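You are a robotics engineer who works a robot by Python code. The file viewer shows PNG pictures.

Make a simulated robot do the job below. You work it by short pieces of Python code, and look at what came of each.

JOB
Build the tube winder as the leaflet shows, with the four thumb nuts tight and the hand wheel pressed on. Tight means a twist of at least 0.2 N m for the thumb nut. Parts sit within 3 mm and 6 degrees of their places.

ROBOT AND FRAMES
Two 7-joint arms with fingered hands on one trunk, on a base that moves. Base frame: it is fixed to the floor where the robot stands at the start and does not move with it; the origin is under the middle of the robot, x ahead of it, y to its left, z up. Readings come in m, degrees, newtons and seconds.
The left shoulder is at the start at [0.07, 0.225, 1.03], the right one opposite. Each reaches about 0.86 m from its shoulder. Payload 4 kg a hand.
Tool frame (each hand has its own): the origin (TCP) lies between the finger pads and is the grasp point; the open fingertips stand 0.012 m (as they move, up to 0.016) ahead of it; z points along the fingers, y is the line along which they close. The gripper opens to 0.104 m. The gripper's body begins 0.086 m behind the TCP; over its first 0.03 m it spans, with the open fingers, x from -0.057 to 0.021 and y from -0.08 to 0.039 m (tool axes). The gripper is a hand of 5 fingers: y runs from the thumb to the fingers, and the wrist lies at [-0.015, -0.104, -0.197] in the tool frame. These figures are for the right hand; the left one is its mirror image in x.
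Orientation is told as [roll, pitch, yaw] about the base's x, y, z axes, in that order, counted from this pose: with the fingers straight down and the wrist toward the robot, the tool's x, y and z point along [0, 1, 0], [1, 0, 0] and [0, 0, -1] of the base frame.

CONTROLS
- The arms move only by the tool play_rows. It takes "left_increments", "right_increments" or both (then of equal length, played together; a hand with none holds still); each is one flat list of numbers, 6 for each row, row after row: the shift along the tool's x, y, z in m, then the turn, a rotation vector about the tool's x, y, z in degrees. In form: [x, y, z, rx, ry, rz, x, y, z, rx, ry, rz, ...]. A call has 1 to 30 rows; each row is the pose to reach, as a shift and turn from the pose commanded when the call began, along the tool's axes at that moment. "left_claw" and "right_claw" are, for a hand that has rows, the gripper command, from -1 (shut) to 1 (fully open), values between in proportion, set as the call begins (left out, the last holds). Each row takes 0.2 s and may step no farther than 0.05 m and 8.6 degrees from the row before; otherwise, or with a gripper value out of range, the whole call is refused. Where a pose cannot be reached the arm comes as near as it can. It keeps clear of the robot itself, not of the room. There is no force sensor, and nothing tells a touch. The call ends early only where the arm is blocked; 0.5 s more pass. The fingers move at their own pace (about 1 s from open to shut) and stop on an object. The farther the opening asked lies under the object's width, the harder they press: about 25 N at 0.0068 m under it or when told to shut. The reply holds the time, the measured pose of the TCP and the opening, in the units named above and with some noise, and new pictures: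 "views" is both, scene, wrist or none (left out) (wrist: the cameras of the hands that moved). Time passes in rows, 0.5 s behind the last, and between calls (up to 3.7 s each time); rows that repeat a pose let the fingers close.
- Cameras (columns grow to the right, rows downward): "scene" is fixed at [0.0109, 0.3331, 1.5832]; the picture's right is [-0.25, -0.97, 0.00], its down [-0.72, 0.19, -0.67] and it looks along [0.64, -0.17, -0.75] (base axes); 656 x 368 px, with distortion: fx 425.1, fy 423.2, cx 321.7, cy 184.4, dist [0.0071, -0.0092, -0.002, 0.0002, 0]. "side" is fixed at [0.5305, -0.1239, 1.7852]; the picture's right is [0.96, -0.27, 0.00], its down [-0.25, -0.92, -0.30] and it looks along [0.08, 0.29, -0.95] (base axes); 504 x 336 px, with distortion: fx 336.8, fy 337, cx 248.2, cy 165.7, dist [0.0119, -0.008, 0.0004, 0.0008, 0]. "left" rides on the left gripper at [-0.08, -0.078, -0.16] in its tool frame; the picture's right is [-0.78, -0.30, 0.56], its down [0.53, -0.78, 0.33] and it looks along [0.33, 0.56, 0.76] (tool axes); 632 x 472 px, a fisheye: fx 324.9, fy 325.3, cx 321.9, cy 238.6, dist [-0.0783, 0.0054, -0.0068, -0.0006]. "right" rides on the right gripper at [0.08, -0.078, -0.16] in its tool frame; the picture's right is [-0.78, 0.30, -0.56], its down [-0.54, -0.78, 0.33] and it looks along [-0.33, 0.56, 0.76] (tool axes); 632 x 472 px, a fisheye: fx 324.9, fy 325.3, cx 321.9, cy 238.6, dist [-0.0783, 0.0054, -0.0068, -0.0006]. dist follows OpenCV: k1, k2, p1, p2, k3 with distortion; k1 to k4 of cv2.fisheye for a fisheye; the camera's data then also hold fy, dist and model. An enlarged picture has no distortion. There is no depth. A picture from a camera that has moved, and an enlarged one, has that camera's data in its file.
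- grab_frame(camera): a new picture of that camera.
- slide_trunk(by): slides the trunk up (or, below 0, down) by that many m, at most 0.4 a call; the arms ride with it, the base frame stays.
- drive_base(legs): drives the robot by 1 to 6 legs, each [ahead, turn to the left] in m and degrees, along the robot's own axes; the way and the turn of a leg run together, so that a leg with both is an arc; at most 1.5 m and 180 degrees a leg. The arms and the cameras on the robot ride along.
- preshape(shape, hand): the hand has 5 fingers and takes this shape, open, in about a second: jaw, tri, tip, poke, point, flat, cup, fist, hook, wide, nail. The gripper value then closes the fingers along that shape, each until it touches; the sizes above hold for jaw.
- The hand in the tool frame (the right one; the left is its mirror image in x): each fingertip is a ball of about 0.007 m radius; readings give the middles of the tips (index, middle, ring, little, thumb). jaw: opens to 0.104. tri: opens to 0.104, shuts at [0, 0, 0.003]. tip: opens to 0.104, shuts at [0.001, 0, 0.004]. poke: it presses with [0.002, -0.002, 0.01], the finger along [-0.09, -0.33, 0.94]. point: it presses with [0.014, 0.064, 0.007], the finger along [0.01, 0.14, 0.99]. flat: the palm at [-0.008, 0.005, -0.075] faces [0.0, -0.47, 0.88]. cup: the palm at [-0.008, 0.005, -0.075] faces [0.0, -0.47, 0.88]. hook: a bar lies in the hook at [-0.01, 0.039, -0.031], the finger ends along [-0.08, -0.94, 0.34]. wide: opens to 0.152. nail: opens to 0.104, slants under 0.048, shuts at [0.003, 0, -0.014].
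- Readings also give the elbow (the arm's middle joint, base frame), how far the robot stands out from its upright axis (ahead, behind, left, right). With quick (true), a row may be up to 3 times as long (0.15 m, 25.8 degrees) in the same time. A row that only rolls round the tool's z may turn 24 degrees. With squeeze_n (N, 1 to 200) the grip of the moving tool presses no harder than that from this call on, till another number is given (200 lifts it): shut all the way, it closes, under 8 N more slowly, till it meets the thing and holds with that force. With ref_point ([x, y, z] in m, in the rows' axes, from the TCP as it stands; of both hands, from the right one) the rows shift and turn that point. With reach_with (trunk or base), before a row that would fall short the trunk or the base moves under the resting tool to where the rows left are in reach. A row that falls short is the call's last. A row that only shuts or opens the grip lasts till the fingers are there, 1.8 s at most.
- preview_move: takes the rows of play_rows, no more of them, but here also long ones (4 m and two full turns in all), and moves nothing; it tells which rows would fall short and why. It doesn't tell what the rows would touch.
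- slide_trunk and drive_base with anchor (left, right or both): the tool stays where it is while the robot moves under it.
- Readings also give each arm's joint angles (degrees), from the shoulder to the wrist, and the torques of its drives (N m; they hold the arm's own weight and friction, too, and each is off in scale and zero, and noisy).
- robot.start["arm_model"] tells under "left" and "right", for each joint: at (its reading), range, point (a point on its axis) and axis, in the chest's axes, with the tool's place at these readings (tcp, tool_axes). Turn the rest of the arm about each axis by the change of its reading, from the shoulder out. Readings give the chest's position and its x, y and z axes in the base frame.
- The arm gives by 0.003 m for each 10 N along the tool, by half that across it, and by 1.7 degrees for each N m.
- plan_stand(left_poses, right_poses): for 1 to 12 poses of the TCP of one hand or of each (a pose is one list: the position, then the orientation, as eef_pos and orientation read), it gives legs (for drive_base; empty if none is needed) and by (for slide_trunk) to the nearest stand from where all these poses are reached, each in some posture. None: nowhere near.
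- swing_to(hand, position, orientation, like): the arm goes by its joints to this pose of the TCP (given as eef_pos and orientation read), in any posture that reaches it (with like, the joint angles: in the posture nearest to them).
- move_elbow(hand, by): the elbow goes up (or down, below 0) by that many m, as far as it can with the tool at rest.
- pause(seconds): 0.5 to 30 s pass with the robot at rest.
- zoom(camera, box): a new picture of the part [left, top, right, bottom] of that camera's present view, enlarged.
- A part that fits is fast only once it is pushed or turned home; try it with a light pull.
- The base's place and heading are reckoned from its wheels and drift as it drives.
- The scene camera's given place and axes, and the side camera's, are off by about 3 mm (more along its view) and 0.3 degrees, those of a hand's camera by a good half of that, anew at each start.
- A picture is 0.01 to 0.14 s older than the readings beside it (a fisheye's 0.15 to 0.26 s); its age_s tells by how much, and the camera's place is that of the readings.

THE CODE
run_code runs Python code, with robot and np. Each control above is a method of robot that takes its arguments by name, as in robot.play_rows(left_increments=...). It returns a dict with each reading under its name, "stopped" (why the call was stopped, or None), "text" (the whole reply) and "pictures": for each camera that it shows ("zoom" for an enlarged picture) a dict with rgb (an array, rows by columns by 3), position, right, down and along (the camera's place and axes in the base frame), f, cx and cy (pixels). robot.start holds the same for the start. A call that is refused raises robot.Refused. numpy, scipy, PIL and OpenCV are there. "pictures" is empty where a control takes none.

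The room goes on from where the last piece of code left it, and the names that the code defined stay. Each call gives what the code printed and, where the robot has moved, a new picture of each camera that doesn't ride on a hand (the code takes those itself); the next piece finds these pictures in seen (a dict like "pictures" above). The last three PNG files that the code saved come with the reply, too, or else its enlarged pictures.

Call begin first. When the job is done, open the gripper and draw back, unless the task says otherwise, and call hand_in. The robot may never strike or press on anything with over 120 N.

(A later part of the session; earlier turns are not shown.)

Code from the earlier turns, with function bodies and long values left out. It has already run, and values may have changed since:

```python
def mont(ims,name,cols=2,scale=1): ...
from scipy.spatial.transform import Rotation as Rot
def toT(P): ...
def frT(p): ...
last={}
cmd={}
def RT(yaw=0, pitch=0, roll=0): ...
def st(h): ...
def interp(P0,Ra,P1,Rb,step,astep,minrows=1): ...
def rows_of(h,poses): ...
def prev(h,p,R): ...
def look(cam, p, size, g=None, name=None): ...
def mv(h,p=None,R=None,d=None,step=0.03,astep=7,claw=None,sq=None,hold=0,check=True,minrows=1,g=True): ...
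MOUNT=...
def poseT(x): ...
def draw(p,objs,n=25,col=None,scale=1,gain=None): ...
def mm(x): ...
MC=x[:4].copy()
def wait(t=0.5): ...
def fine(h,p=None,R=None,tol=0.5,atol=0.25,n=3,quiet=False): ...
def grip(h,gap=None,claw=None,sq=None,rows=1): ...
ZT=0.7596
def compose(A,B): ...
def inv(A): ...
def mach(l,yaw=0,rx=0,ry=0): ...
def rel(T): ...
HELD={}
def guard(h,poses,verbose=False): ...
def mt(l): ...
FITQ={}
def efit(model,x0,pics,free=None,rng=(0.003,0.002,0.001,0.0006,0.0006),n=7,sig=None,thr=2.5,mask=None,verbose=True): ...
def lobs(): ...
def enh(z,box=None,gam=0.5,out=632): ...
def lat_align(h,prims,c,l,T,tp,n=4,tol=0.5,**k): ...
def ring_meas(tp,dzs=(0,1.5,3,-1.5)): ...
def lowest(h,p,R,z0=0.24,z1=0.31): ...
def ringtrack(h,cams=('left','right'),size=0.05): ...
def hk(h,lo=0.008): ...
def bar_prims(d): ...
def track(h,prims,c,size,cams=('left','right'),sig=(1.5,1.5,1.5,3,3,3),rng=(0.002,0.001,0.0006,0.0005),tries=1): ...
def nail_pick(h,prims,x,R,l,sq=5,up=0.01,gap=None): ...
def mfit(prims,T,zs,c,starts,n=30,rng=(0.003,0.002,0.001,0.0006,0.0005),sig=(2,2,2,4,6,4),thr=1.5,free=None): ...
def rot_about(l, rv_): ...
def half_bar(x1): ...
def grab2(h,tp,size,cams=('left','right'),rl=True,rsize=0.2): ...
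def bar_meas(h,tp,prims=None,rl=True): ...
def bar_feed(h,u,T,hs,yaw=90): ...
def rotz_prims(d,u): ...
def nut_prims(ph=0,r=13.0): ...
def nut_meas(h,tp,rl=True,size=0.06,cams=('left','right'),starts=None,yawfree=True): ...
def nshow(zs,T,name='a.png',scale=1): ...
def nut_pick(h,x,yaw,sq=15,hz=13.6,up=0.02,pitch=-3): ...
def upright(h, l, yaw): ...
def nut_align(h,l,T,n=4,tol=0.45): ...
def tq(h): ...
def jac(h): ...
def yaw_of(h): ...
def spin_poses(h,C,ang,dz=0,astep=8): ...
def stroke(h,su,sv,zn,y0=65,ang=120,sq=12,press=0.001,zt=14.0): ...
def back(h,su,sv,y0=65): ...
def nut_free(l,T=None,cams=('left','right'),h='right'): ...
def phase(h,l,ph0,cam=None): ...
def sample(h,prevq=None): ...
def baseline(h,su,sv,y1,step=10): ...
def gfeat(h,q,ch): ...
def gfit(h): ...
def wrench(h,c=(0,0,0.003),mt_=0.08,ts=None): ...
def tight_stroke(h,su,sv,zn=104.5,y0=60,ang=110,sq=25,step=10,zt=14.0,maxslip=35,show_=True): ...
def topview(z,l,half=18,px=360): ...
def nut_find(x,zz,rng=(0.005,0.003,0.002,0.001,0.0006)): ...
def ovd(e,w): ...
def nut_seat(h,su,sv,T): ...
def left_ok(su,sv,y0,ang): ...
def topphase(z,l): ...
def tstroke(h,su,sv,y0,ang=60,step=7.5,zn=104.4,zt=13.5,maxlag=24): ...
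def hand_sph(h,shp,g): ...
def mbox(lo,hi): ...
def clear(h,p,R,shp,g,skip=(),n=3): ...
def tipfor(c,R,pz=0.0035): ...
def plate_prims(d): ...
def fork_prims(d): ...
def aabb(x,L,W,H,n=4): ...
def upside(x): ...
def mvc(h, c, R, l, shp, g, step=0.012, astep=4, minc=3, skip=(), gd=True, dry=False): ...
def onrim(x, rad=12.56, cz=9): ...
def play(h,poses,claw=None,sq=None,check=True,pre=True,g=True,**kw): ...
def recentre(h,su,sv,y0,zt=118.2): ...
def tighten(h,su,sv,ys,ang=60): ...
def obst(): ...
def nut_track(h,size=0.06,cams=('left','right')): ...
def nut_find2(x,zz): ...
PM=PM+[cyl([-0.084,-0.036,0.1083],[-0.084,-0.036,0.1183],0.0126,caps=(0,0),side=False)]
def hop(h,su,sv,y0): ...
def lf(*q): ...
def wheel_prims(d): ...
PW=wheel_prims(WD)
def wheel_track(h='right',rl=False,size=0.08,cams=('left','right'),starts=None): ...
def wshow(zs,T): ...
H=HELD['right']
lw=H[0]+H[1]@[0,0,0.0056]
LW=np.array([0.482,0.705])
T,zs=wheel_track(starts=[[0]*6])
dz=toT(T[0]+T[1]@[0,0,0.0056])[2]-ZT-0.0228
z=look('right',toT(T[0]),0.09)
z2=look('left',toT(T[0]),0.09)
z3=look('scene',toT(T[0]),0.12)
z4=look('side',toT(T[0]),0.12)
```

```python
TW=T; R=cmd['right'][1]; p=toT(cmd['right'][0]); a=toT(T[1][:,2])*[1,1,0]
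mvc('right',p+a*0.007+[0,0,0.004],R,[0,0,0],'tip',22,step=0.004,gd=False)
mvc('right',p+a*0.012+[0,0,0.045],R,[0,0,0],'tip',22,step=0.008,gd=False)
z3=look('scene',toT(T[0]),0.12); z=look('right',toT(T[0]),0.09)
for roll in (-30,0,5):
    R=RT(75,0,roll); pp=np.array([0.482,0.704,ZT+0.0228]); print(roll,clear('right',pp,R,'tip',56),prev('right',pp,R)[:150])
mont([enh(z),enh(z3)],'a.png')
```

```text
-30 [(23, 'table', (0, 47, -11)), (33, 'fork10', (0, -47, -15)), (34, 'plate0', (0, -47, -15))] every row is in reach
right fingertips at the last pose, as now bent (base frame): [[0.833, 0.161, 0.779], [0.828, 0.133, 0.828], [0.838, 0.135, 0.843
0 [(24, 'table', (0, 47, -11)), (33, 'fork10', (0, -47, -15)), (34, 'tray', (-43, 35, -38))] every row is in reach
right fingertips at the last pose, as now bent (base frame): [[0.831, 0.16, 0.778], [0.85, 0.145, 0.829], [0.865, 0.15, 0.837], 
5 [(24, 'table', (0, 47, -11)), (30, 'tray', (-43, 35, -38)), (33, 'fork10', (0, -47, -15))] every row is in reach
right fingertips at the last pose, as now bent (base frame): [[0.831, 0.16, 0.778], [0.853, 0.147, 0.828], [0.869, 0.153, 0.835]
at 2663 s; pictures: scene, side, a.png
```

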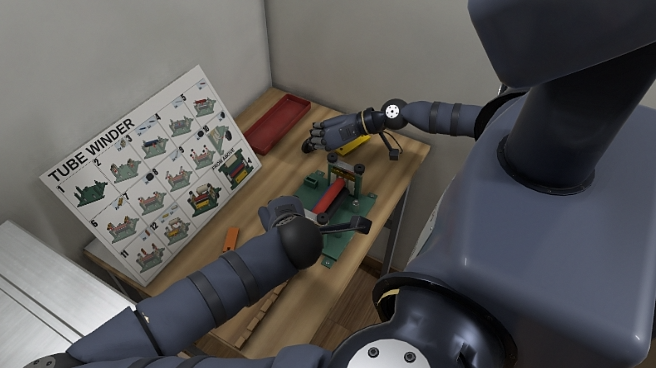

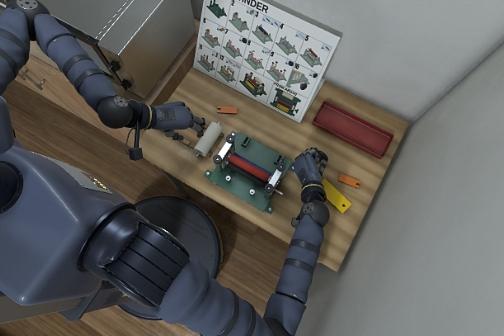

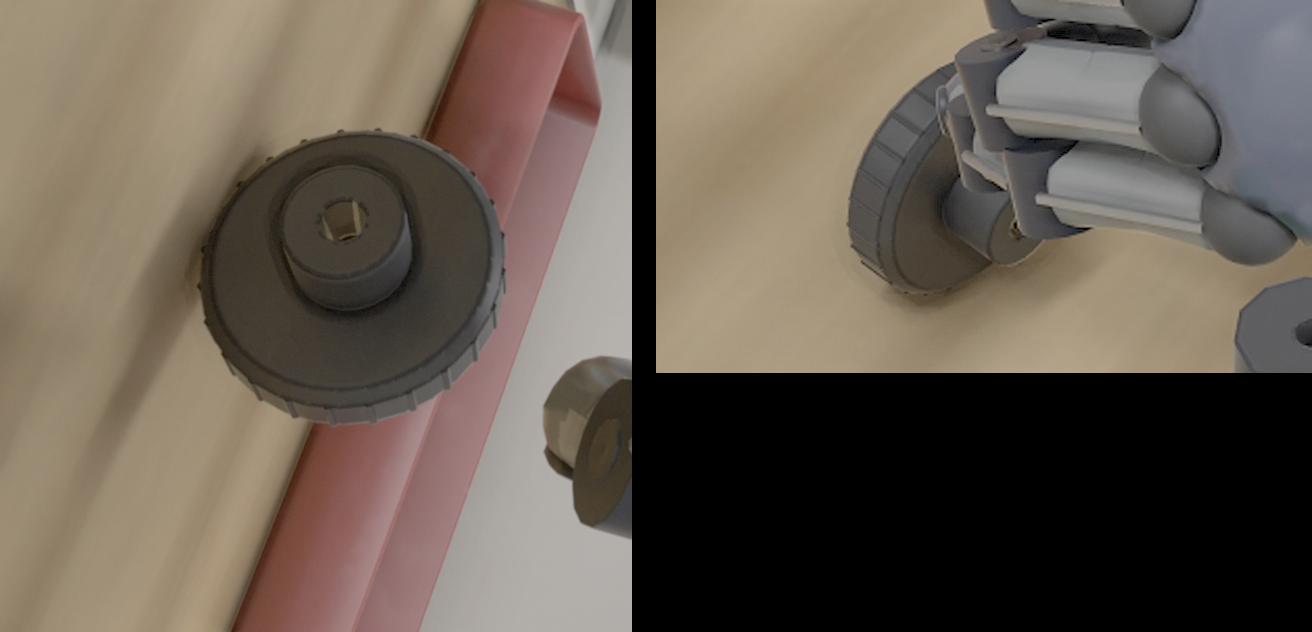

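```python
c=toT(TW[0]+TW[1]@[0,0,0.0056])
mvc('right',toT(cmd['right'][0])+[0,0,0.015],RT(75,0,-45),[0,0,0],'tip',22,step=0.012,gd=False)
mvc('right',c+[0,0,0.058],RT(75,0,5),[0,0,0],'tip',22,step=0.012,astep=6)
grip('right',gap=0.060,sq=16,rows=3)
fine('right')
zs,tool=grab2('right',c,0.09,rl=False)
res=mfit(PW,TW,zs,(0,0,6),[[0]*6]+[[a,b,0,0,0,0] for a,b in((2,0),(-2,0),(0,2),(0,-2))]+[[0,0,2,0,0,0],[0,0,-2,0,0,0]],n=16,sig=(2,2,2,5,5,.01),thr=1.0)
TW=res[0][2]; c=toT(TW[0]+TW[1]@[0,0,0.0056]); print([r[0] for r in res],c,toT(TW[1][:,2])); wshow(zs,TW); print(st('right'),last['right_fingertips'])
```

```text
elbow [0.56  0.199 1.011] [] None
gap 0.0579 [[-0.0003, 0.0374, 0.0046], [-0.0085, -0.0034, -0.047], [-0.0253, -0.0067, -0.0556], [-0.0369, -0.0077, -0.0614], [-0.0001, -0.0382, 0.0034]]
fine r [0.4815 0.7043 0.8403] [ 0.4 -0.7  1.1] [-0.26 -0.14  0.02]
[374, 365, 362, 358, 352, 351, 337] [0.4803 0.7043 0.783 ] [-0.2377 -0.9713  0.0069]
r T=[0.4814 0.703  0.8421] o=[ 5.3  0.2 75. ] dev=[-0.2 -1.3  1.8] [-0.3 -0.1 -0. ] gap=0.0579 q=[44.1, 41.2, -28.2, 51.8, 85.4, -89.1, -83.0] elb=[0.53 0.4  1.06] [[-0.0003, 0.0374, 0.0046], [-0.0085, -0.0034, -0.047], [-0.0253, -0.0067, -0.0556], [-0.0369, -0.0077, -0.0614], [-0.0001, -0.0382, 0.0034]]
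at 2676 s; pictures: scene, side, a.png
```

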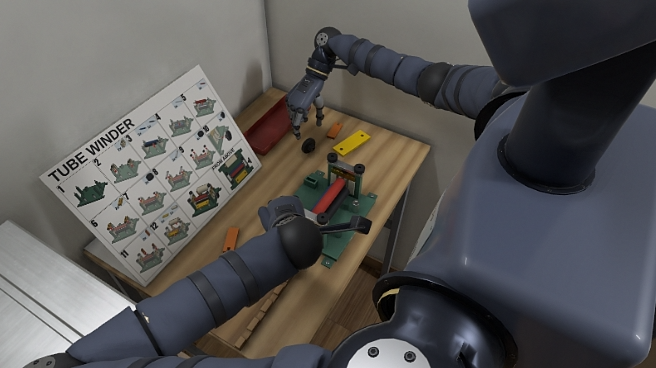

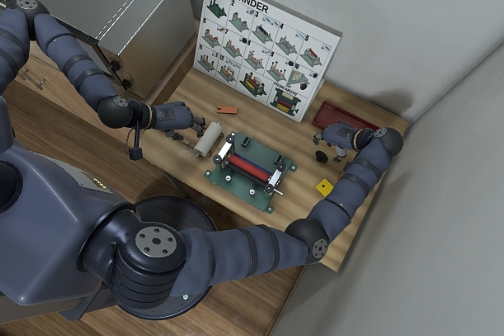

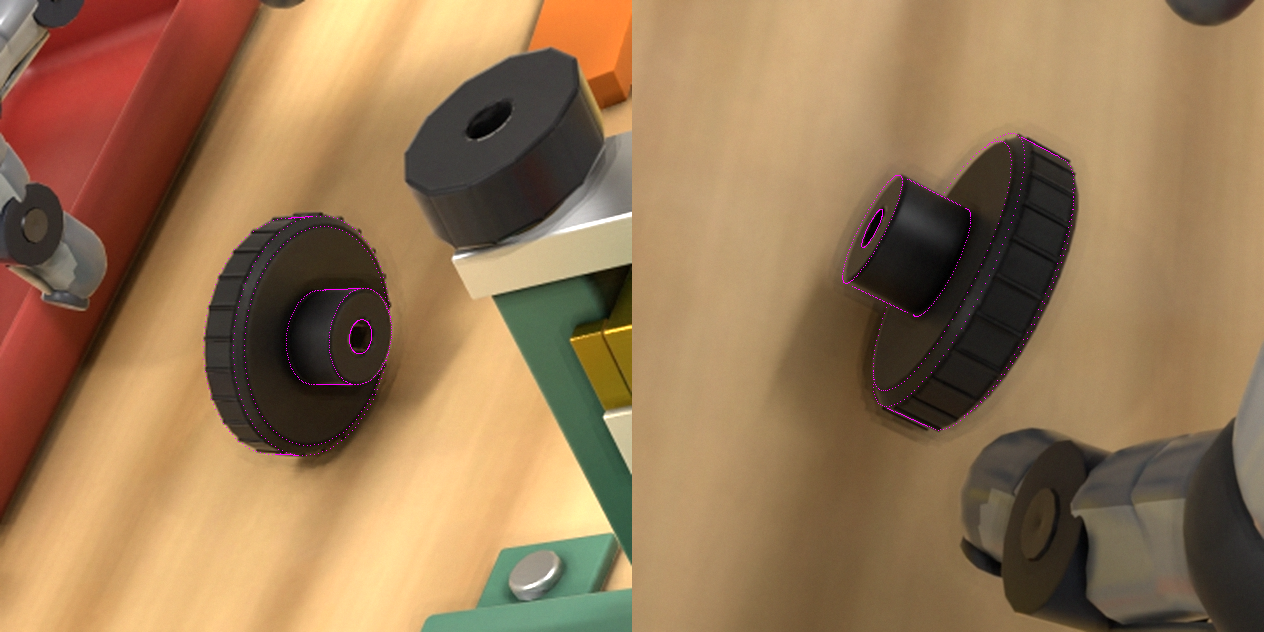

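```python
R=RT(76.2,0,5); cc=np.array([c[0],c[1],ZT+0.0228]); l=np.array([0,0,0.004])
p=cc-toT(R@l)
mv('right',p=p+[0,0,0.030],R=R,step=0.008); fine('right',p+[0,0,0.030],R)
mv('right',p=p,step=0.006); fine('right',p,R,n=2)
zs,tool=grab2('right',cc,0.10,rl=False)
res=mfit(PW,TW,zs,(0,0,6),[[0]*6]+[[0,0,1,0,0,0],[0,0,-1,0,0,0]],n=16,sig=(2,2,2,5,5,.01),thr=1.0)
TW=res[0][2]; H=compose(inv(tool),TW); print([r[0] for r in res],np.round((H[0]+H[1]@[0,0,0.0056])*1000,1),H[1][:,2]); wshow(zs,TW); print(st('right'),last['right_fingertips'])
```

```text
fine r [0.4804 0.7047 0.8164] [-0.1 -0.1  1.5] [-0.39 -0.03  0.2 ]
fine r [0.4804 0.7047 0.7864] [ 0.6 -0.3  0.5] [-0.42 -0.04 -0.35]
[378, 377, 376] [-0.2  0.1  3.6] [0.9954 0.0161 0.0939]
r T=[0.4817 0.7039 0.7871] o=[ 5.4  0.2 75.8] dev=[ 1.3 -0.8  0.7] [-0.4 -0.1 -0.4] gap=0.0579 q=[44.9, 36.3, -29.2, 39.8, 83.3, -85.8, -92.1] elb=[0.51 0.42 1.05] [[-0.0003, 0.0374, 0.0046], [-0.0085, -0.0034, -0.047], [-0.0253, -0.0067, -0.0556], [-0.0369, -0.0077, -0.0614], [-0.0001, -0.0382, 0.0034]]
at 2686 s; pictures: scene, side, a.png
```

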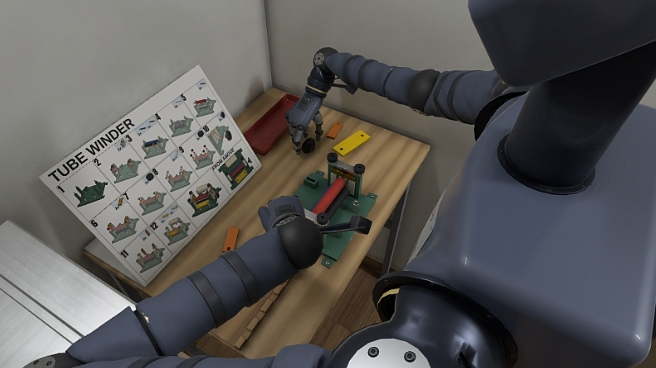

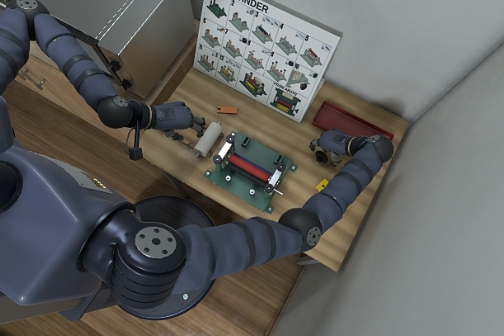

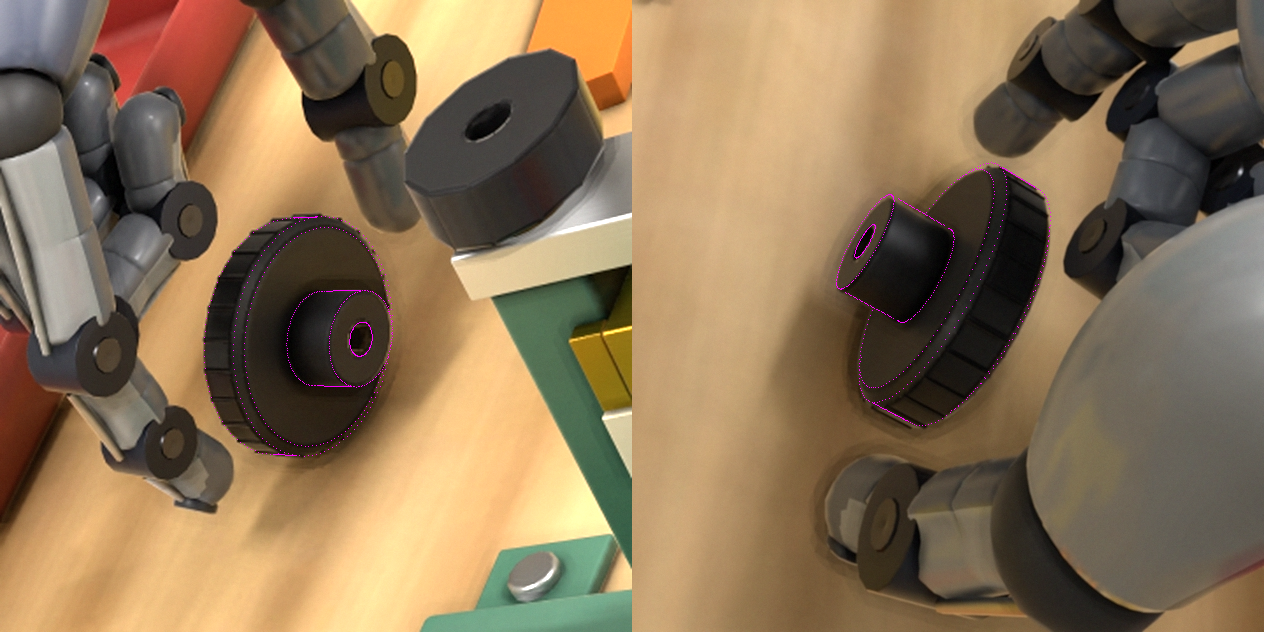

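```python
HELD['right']=H
grip('right',claw=-1,sq=18,rows=4); wait(); print(last['right_fingertips'])
mv('right',d=[0,0,0.012],step=0.004)
T,zs=wheel_track(starts=[[0]*6,[0,0,0,0,5,0],[0,0,0,0,-5,0],[0,0,0,5,0,0],[0,0,0,-5,0,0]]); wshow(zs,T); print(HELD['right'][1][:,2],last['right_fingertips'])
```

```text
gap 0.0379 [[-0.0014, 0.0273, 0.0034], [-0.0087, -0.0043, -0.058], [-0.0252, -0.0062, -0.0633], [-0.0369, -0.0057, -0.0687], [0.0003, -0.0283, 0.0027]]
[[0.001, 0.027, 0.0041], [-0.0089, -0.0024, -0.0592], [-0.025, -0.0038, -0.0658], [-0.0373, -0.007, -0.0703], [-0.0013, -0.0279, 0.0034]]
disc [481.  702.6 794.8] hub face (mach) [167.7 140.4  34.5] axis [-0.242 -0.97  -0.013] in tool [ 0.5 -0.3  3.5] {'n': 412, 'f': 0.85} 0.0381
[ 0.9943 -0.0025  0.1066] [[0.001, 0.027, 0.0041], [-0.0089, -0.0024, -0.0592], [-0.025, -0.0038, -0.0658], [-0.0373, -0.007, -0.0703], [0.0003, -0.0281, 0.0022]]
at 2690 s; pictures: scene, side, a.png
```

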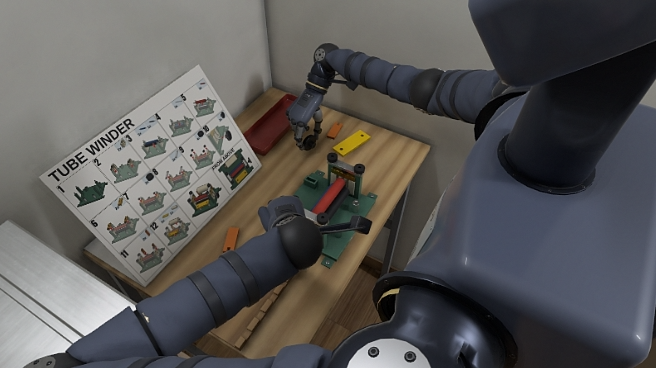

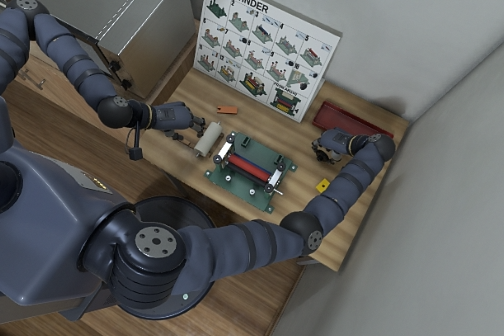

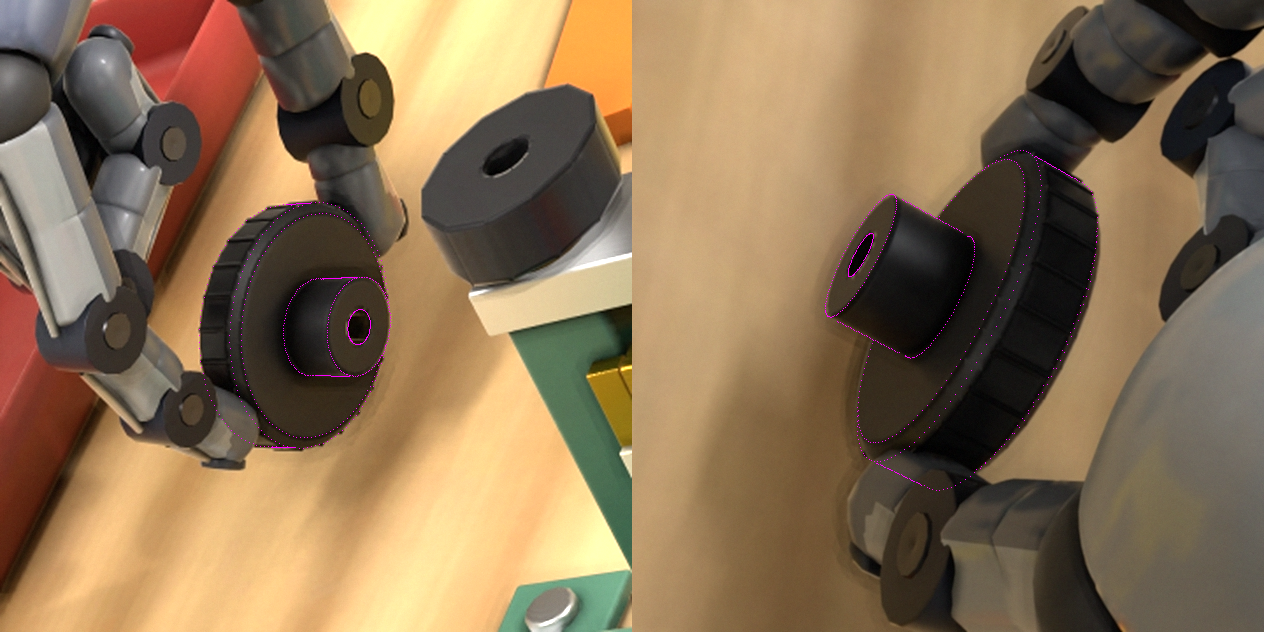

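```python
H=HELD['right']; lw=H[0]+H[1]@[0,0,0.0056]
R=RT(0.13,0,6.1)
mvc('right',[0.485,0.690,ZT+0.045],RT(40,0,6),lw,'tip',45,step=0.012,astep=6)
mvc('right',[0.485,0.660,ZT+0.045],R,lw,'tip',45,step=0.012,astep=6); print(last['right_finger_gap'])
mvc('right',[0.480,0.560,ZT+0.045],R,lw,'tip',45,step=0.012,astep=6); print(last['right_finger_gap'])
mvc('right',mt([123+17.9+15,-13.5,42.4]),R,lw,'tip',45,step=0.010,astep=6); fine('right')
T,zs=wheel_track(starts=[[0]*6],size=0.11)
tp=mt([125,-13.5,42.4]); zs+=[look('scene',tp,0.12),look('side',tp,0.12)]
mont([draw(z,[(PW,T),(PM,poseT(mm(MC)))],n=40,gain=2) for z in zs],'a.png'); print(st('right')); print([np.round(toT(z['position']),3) for z in zs])
```

```text
0.0371
elbow [0.569 0.194 1.022] [] None
0.0381
fine r [0.4661 0.5316 0.8058] [-0.1  0.  -1.1] [-0.13  0.12  0.01]
disc [464.7 531.4 800.7] hub face (mach) [137.5 -13.6  41.5] axis [-0.999 -0.011  0.043] in tool [ 0.8 -0.2  4.1] {'n': 245, 'f': 0.69} 0.0381
r T=[0.4668 0.5315 0.8048] o=[6.2 0.1 0.1] dev=[ 0.7 -0.1 -1. ] [-0.1  0.1 -0. ] gap=0.0381 q=[-30.0, 49.3, 9.4, 118.3, 42.4, -48.7, 17.8] elb=[0.56 0.13 1.03]
[array([0.116, 0.388, 1.065]), array([0.403, 0.455, 0.971]), array([-0.231,  0.24 ,  1.583]), array([0.459, 0.294, 1.785])]
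at 2707 s; pictures: scene, side, a.png
```

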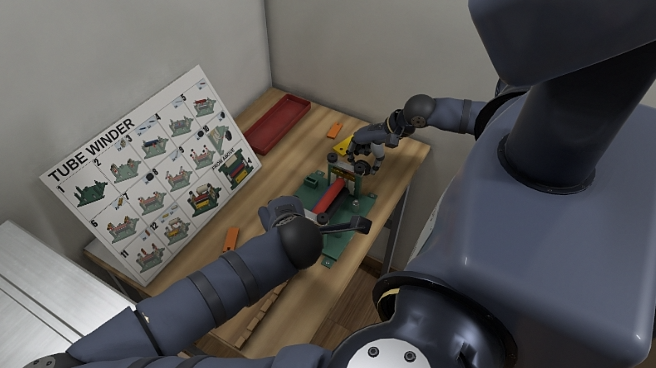

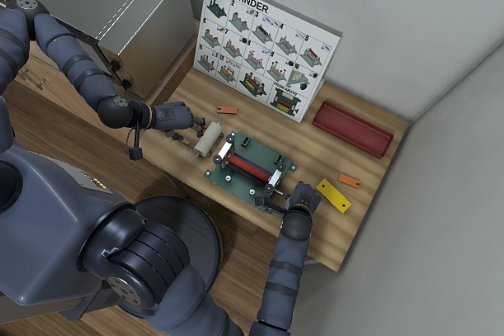

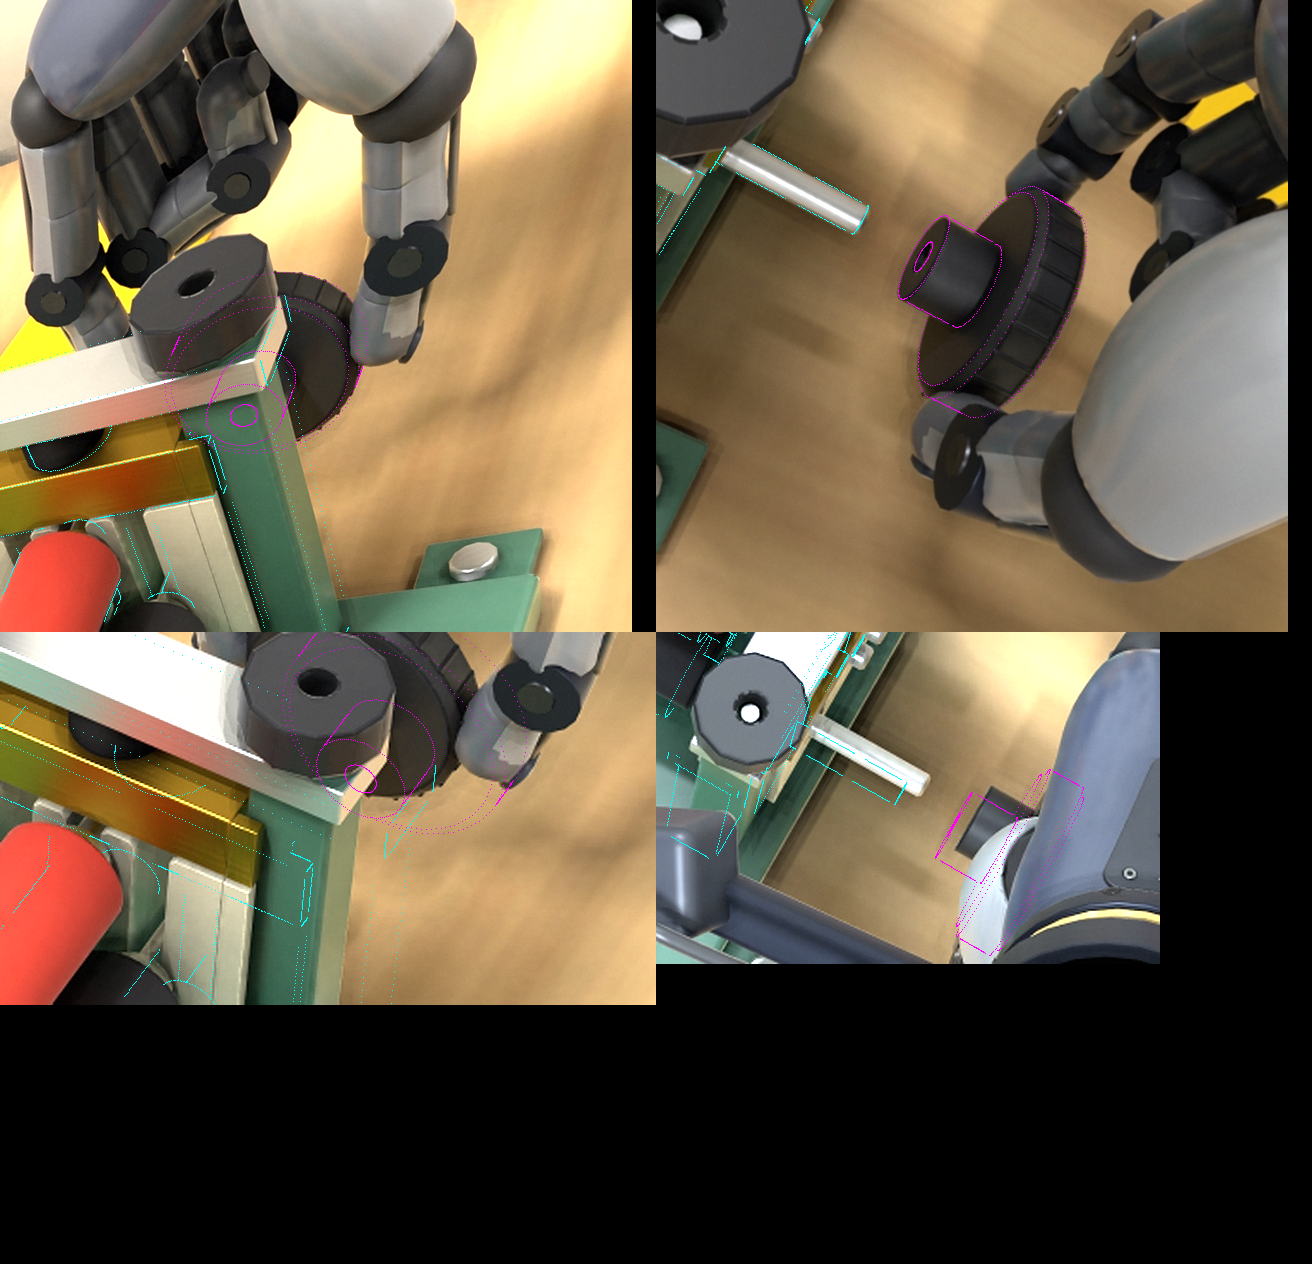

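```python
print(MOUNT['left'])
tp=mt([128,-13.5,42.4])
for p,o in [((0.22,0.45,0.86),(-45,-10,0)),((0.24,0.44,0.85),(-45,-30,0)),((0.22,0.44,0.85),(-45,-30,20)),((0.22,0.44,0.85),(-45,-30,-20)),((0.22,0.42,0.84),(-60,-35,0)),((0.25,0.42,0.84),(-45,-45,0)),((0.22,0.42,0.84),(-45,-45,25))]:
    R=RT(*o); P=frT(p); cp=toT(P+R@MOUNT['left'][0]); Rc=R@MOUNT['left'][1]; d=Rc.T@(frT(tp)-frT(cp)); d/=np.linalg.norm(d)
    print(p,o,'cam',np.round(cp,3),'dir',np.round(d,2),'elev',round(np.degrees(np.arctan2(cp[2]-tp[2],tp[1]-cp[1]))),clear('left',np.array(p),R,'tri',37,n=1),prev('left',np.array(p),R)[:110].replace('\n',' '))
```

```text
(array([-0.0815, -0.0783, -0.1601]), array([[-0.778 ,  0.531 ,  0.3357],
       [-0.2947, -0.7804,  0.5515],
       [ 0.5549,  0.3301,  0.7636]]))
(0.22, 0.45, 0.86) (-45, -10, 0) cam [0.203 0.318 1.004] dir [ 0.19 -0.37  0.91] elev 43 [(6, 'nut-84,-36', (9, 37, -11))] every row is in reach left fingertips at the last pose, as now bent (base frame): [[0.501, 0.148, 0.861], [0.5
(0.24, 0.44, 0.85) (-45, -30, 0) cam [0.193 0.278 0.95 ] dir [ 0.25 -0.2   0.95] elev 30 [(17, 'nut-84,-36', (43, 35, -38))] every row is in reach left fingertips at the last pose, as now bent (base frame): [[0.506, 0.126, 0.859], [0.5
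(0.22, 0.44, 0.85) (-45, -30, 20) cam [0.222 0.256 0.917] dir [ 0.33 -0.35  0.88] elev 23 [(25, 'nut-84,-36', (9, 37, -11))] every row is in reach left fingertips at the last pose, as now bent (base frame): [[0.494, 0.143, 0.857], [0.4
(0.22, 0.44, 0.85) (-45, -30, -20) cam [0.124 0.314 0.965] dir [ 0.18 -0.13  0.98] elev 37 [(5, 'nut-84,-36', (28, 35, -29))] every row is in reach left fingertips at the last pose, as now bent (base frame): [[0.491, 0.14, 0.862], [0.49
(0.22, 0.42, 0.84) (-60, -35, 0) cam [0.126 0.271 0.926] dir [ 0.13 -0.13  0.98] elev 25 [(28, 'nut-84,-36', (43, 35, -38))] every row is in reach left fingertips at the last pose, as now bent (base frame): [[0.474, 0.121, 0.851], [0.4
(0.25, 0.42, 0.84) (-45, -45, 0) cam [0.188 0.243 0.898] dir [ 0.27 -0.08  0.96] elev 18 [(38, 'nut-84,-36', (43, 35, -38))] every row is in reach left fingertips at the last pose, as now bent (base frame): [[0.496, 0.105, 0.855], [0.4
(0.22, 0.42, 0.84) (-45, -45, 25) cam [0.226 0.225 0.863] dir [ 0.41 -0.28  0.87] elev 11 [(49, 'nut-84,-36', (9, 25, 3))] every row is in reach left fingertips at the last pose, as now bent (base frame): [[0.477, 0.129, 0.853], [0.4
at 2707 s; pictures: scene, side
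```

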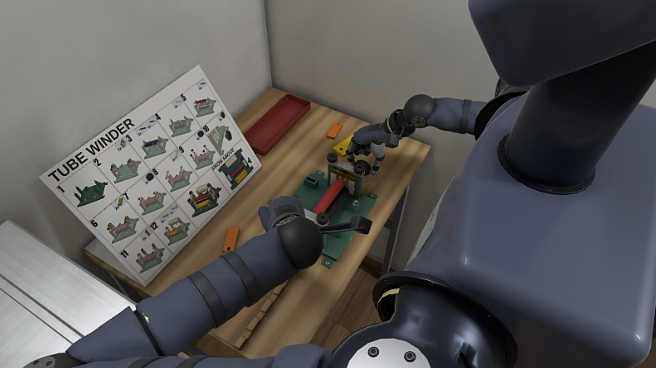

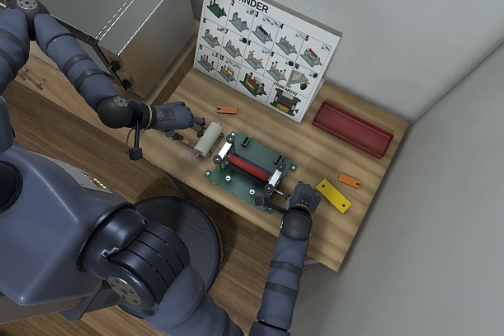

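```python
mvc('left',[0.18,0.455,0.92],RT(-45,-20,8),[0,0,0],'tri',37,step=0.025,astep=6)
mvc('left',[0.23,0.44,0.86],RT(-45,-30,20),[0,0,0],'tri',37,step=0.025,astep=6); print(st('left'))
T,zs=wheel_track(starts=[[0]*6],size=0.10)
mont([draw(z,[(PW,T),(PM,poseT(mm(MC)))],n=40,gain=2) for z in zs],'a.png')
```

```text
elbow [-0.26   0.532  1.171] [] None
elbow [-0.242  0.546  1.215] [] None
PREVIEW left hand would fall short: row 4 (row 4: the arm would meet the robot's body; short by 0.007 m and 1.0 degrees; the last pose is in reach with the trunk moved by 0.05 m; with reach_with the robot looks for a place from which the rows are in reach)
left fingertips at the last pose, as now bent (base frame): [[0.477, 0.18, 0.924], [0.476, 0.198, 0.927], [0.426, 0.206, 0.973], [0.422, 0.216, 0.98], [0.429, 0.19, 0.909]]
Traceback (most recent call last):
  File "code206", line 9, in mvc
    return play(h,ps,g=gd)
  File "code217", line 8, in play
    return _play_g(h,poses,claw,sq,check,pre,g,**kw)
  File "code24", line 9, in play
    if h=='left': return _play(h,poses,claw,sq,check,pre,**kw)
                         ~~~~~^^^^^^^^^^^^^^^^^^^^^^^^^^^^^^^^
  File "code14", line 10, in play
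    print('PREVIEW',t[:700]); raise Stop('preview')
                              ^^^^^^^^^^^^^^^^^^^^^
Stop: preview
at 2709 s; pictures: scene, side
```

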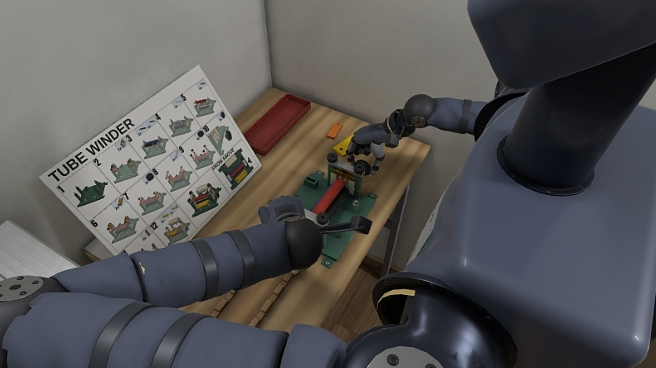

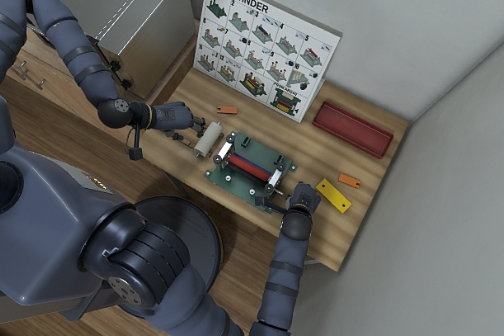

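```python
def prevpath(h,way,step=0.03,astep=7):
    P0,R0=cmd[h]; ps=[]
    for p,R in way:
        s=interp(P0,R0,frT(p),R,step,astep,1); ps+=s; P0,R0=s[-1]
    t=robot.preview_move(**{h+'_increments':rows_of(h,ps[:30])})['text'].split('\n')[0]
    return len(ps),t[:230],guard(h,ps)[:1]
for way in [[((0.23,0.49,0.92),RT(-45,-10,0)),((0.24,0.44,0.86),RT(-45,-30,10))],
            [((0.23,0.49,0.92),RT(-45,-10,0)),((0.26,0.44,0.86),RT(-55,-30,20))],
            [((0.24,0.50,0.92),RT(-55,-15,0)),((0.28,0.45,0.86),RT(-60,-35,20))],
            [((0.24,0.50,0.92),RT(-55,-15,0)),((0.30,0.46,0.86),RT(-60,-40,20))],
            [((0.24,0.50,0.92),RT(-55,-15,0)),((0.30,0.45,0.85),RT(-70,-35,30))],
            [((0.24,0.50,0.92),RT(-55,-15,0)),((0.30,0.45,0.86),RT(-70,-25,30))]]:
    p,R=way[-1]; cp=toT(frT(p)+R@MOUNT['left'][0]); print(p,np.round(cp,3),clear('left',np.array(p),R,'tri',37,n=1),prevpath('left',way))
```

```text
(0.24, 0.44, 0.86) [0.218 0.265 0.945] [(27, 'nut-84,-36', (9, 31, -3))] (8, 'every row is in reach', [])
(0.26, 0.44, 0.86) [0.23  0.258 0.927] [(40, 'nut-84,-36', (27, 22, -28))] (8, 'every row is in reach', [])
(0.28, 0.45, 0.86) [0.229 0.269 0.916] [(34, 'nut-84,-36', (42, 9, -37))] (8, 'every row is in reach', [('elbow', 'oven', array([-0.08 ,  0.533,  1.105]))])
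(0.3, 0.46, 0.86) [0.246 0.277 0.904] [(35, 'nut-84,-36', (42, 9, -37))] (9, 'every row is in reach', [('elbow', 'oven', array([-0.092,  0.538,  1.112]))])
(0.3, 0.45, 0.85) [0.239 0.267 0.885] [(36, 'pinL', (0, -25, 3))] (9, 'every row is in reach', [])
(0.3, 0.45, 0.86) [0.246 0.27  0.916] [(45, 'pinL', (0, -25, 3))] (9, 'every row is in reach', [])
at 2709 s; pictures: scene, side
```

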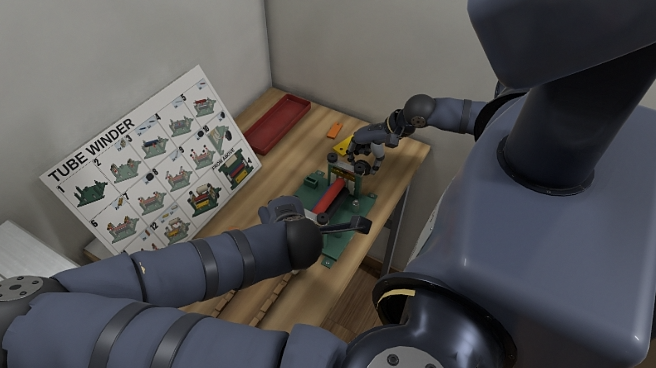

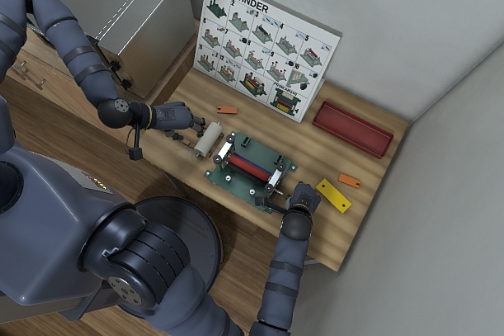

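```python
mvc('left',[0.23,0.49,0.92],RT(-45,-10,0),[0,0,0],'tri',37,step=0.025,astep=6)
mvc('left',[0.26,0.44,0.86],RT(-55,-30,20),[0,0,0],'tri',37,step=0.025,astep=6); print(st('left'))
T,zs=wheel_track(starts=[[0]*6],size=0.10)
mont([draw(z,[(PW,T),(PM,poseT(mm(MC)))],n=40,gain=2) for z in zs],'a.png')
```

```text
l T=[0.2592 0.4408 0.8602] o=[ 20.2 -29.7 -55.2] dev=[-0.8  0.8  0.2] [-0.   0.3 -0.1] gap=0.0371 q=[58.6, -6.4, -126.7, 114.4, -20.5, -94.4, 86.0] elb=[-0.08  0.5   1.05]
disc [465.2 530.2 801.1] hub face (mach) [138.  -13.8  41.8] axis [-0.999  0.041  0.034] in tool [ 0.9 -1.4  3.7] {'n': 361, 'f': 0.77} 0.0371
at 2713 s; pictures: scene, side, a.png
```

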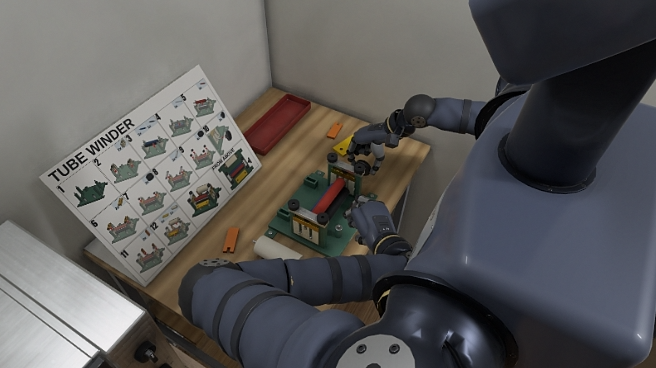

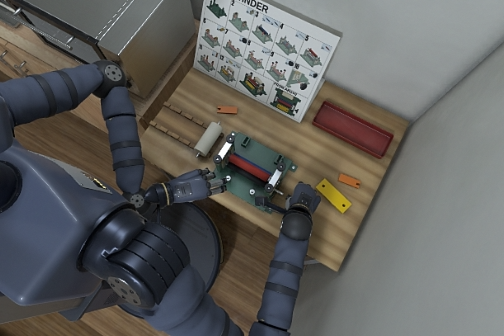

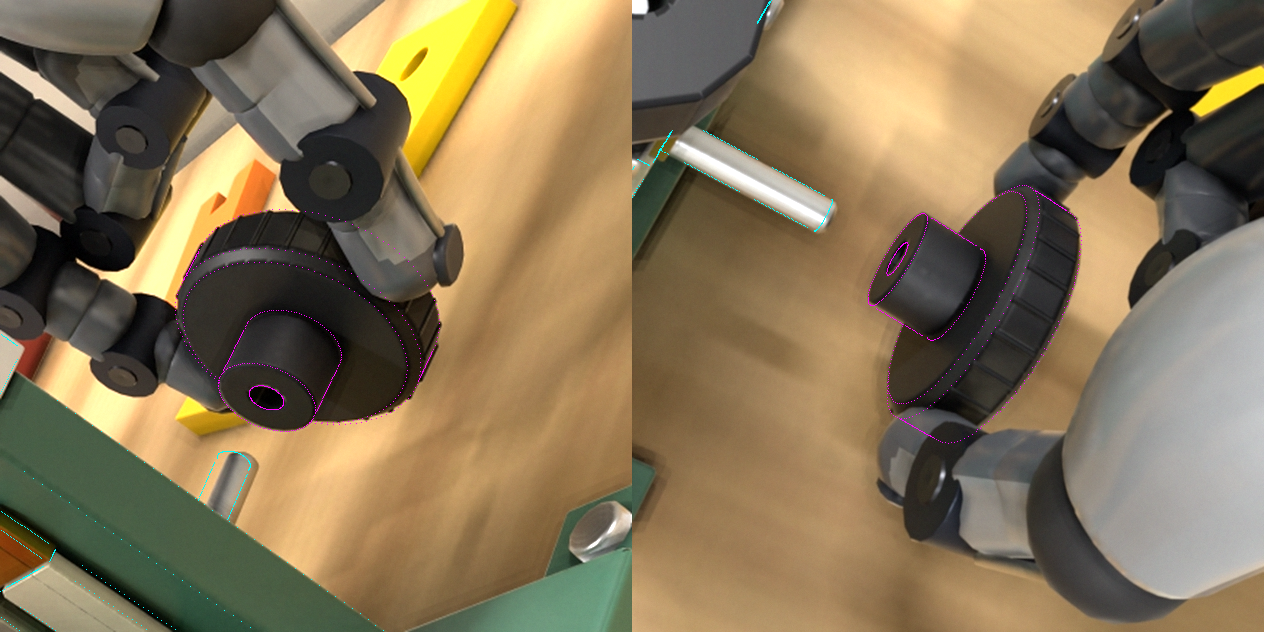

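```python
print([ (p[0],np.round(p[1]*1000,1),np.round(p[2]*1000,1),p[3]) for p in PM if p[0]=='cyl' and p[2][0]>0.11])
def cylp(a,b,r,caps=(0,1),occ=True,side=True): return ('cyl',np.array(a)/1000,np.array(b)/1000,r/1000,occ,caps,side)
def shaft_fix(z,u0=110,end=True):
    S=[cylp((u0,-13.5,42.4),(123,-13.5,42.4),3.0,(0,1 if end else 0))]; M=poseT(mm(MC))
    best=None
    for s in ([0,0],[1,0],[-1,0],[0,1],[0,-1]):
        x=efit(lambda x,p:(S,(M[0]+(z['right']*x[0]+z['down']*x[1])/1000,M[1])),s,[z],rng=(0.0015,0.001,0.0006,0.0005),n=14,sig=[2,2],thr=1.0,verbose=False)
        if best is None or FITQ['n']>best[0]: best=(FITQ['n'],x)
    x=best[1]; z['position']=z['position']-(z['right']*x[0]+z['down']*x[1])/1000; return best
def wmeas(size=0.075,fix=True,show=True):
    tp=mt([132,-13.5,42.4]); zs,tool=grab2('right',tp,size,rl=False)
    sh=[shaft_fix(z,112 if z['cam']=='left' else 104) for z in zs]
    T0=compose(tool,HELD['right']); T0=(T0[0]+zs[1]['position']-(tool[0]+tool[1]@MOUNT['right'][0]),T0[1])
    res=mfit(PW,T0,zs,(0,0,12),[[0]*6,[1,0,0,0,0,0],[-1,0,0,0,0,0],[0,1,0,0,0,0],[0,-1,0,0,0,0]],n=16,rng=(0.002,0.001,0.0006,0.0005),sig=(1.5,1.5,1.5,5,5,.01),thr=1.0)
    T=res[0][2]; hub=rel((T[0]+T[1]@[0,0,0.0235],T[1]))[:3]; ax=poseT(mm(MC))[1].T@T[1][:,2]
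    print('hub face',np.round(hub,2),'axis deg v,z',np.round(np.degrees(ax[1:]),1),'fit',FITQ,[(s[0],np.round(s[1],1)) for s in sh],last['right_finger_gap'])
    if show: mont([draw(z,[(PW,T),([cylp((100,-13.5,42.4),(123,-13.5,42.4),3.0)],poseT(mm(MC)))],n=40,gain=2) for z in zs],'a.png')
    return hub,ax,T
hub,ax,T=wmeas()
def wcorr(hub,ax,u,rot=True):
    P,R=cmd['right']; Rm=poseT(mm(MC))[1]; hp=mach(hub)[0]
    dR=Rot.from_rotvec(np.cross(Rm@ax,Rm@[-1,0,0])).as_matrix() if rot else np.eye(3)
    Pn=mach([u,-13.5,42.4])[0]+dR@(P-hp); return mv('right',p=toT(Pn),R=dR@R,step=0.004)
wcorr(hub,ax,128); hub,ax,T=wmeas()
```

```text
[('cyl', array([ 97.5, -13.5,  42.6]), array([110.2, -13.5,  42.6]), np.float64(0.003)), ('cyl', array([110.2, -13.5,  42.6]), array([123. , -13.5,  42.6]), np.float64(0.003))]
hub face [137.78 -14.33  43.32] axis deg v,z [1.8 1. ] fit {'n': 409, 'f': 0.86} [(53, array([ 1.5, -0.1])), (47, array([0.6, 0.3]))] 0.0371
hub face [128.46 -13.01  42.01] axis deg v,z [-0.2 -1. ] fit {'n': 416, 'f': 0.92} [(52, array([1.3, 0. ])), (47, array([ 1.1, -0.3]))] 0.0368
at 2715 s; pictures: scene, side, a.png
```

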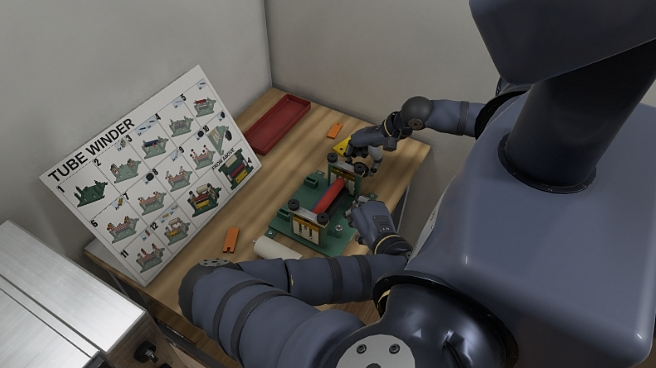

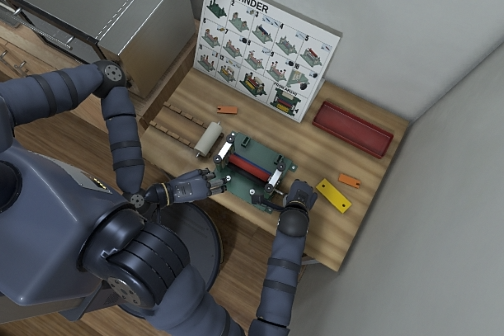

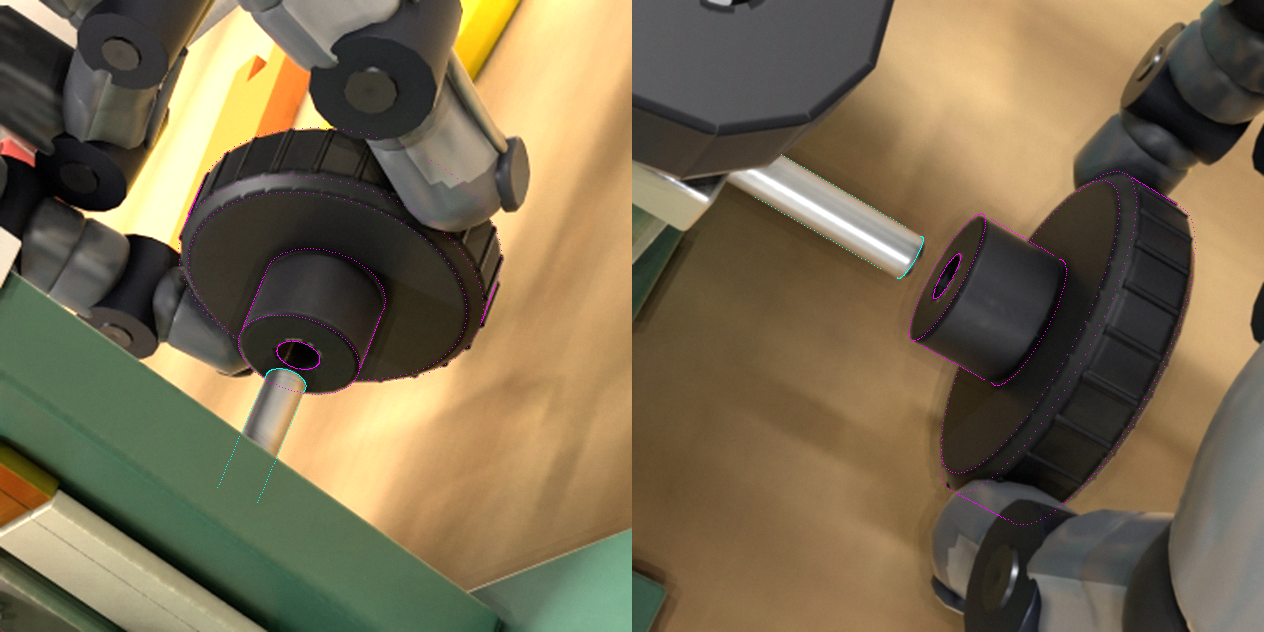

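```python
mv('right',d=np.array([124.6-hub[0],(-13.5-hub[1])*0.8,(42.4-hub[2])*0.8])/1000,step=0.002); hub,ax,T=wmeas()
for i in range(3):
    e=np.array([0,-13.5-hub[1],42.4-hub[2]])
    if np.abs(e).max()<0.25: break
    mv('right',d=e/1000,step=0.002); hub,ax,T=wmeas()
```

```text
hub face [124.08 -13.9   43.04] axis deg v,z [-0.4 -1.1] fit {'n': 426, 'f': 0.95} [(48, array([1.3, 0. ])), (42, array([0.5, 0.1]))] 0.0368
hub face [124.43 -13.7   41.71] axis deg v,z [-0.2 -0.9] fit {'n': 409, 'f': 0.93} [(52, array([1.3, 0. ])), (42, array([0.5, 0.1]))] 0.0368
hub face [123.91 -13.62  42.39] axis deg v,z [-2.1 -1.4] fit {'n': 400, 'f': 0.92} [(48, array([1.3, 0.1])), (42, array([1.1, 0.2]))] 0.0373
at 2718 s; pictures: scene, side, a.png
```

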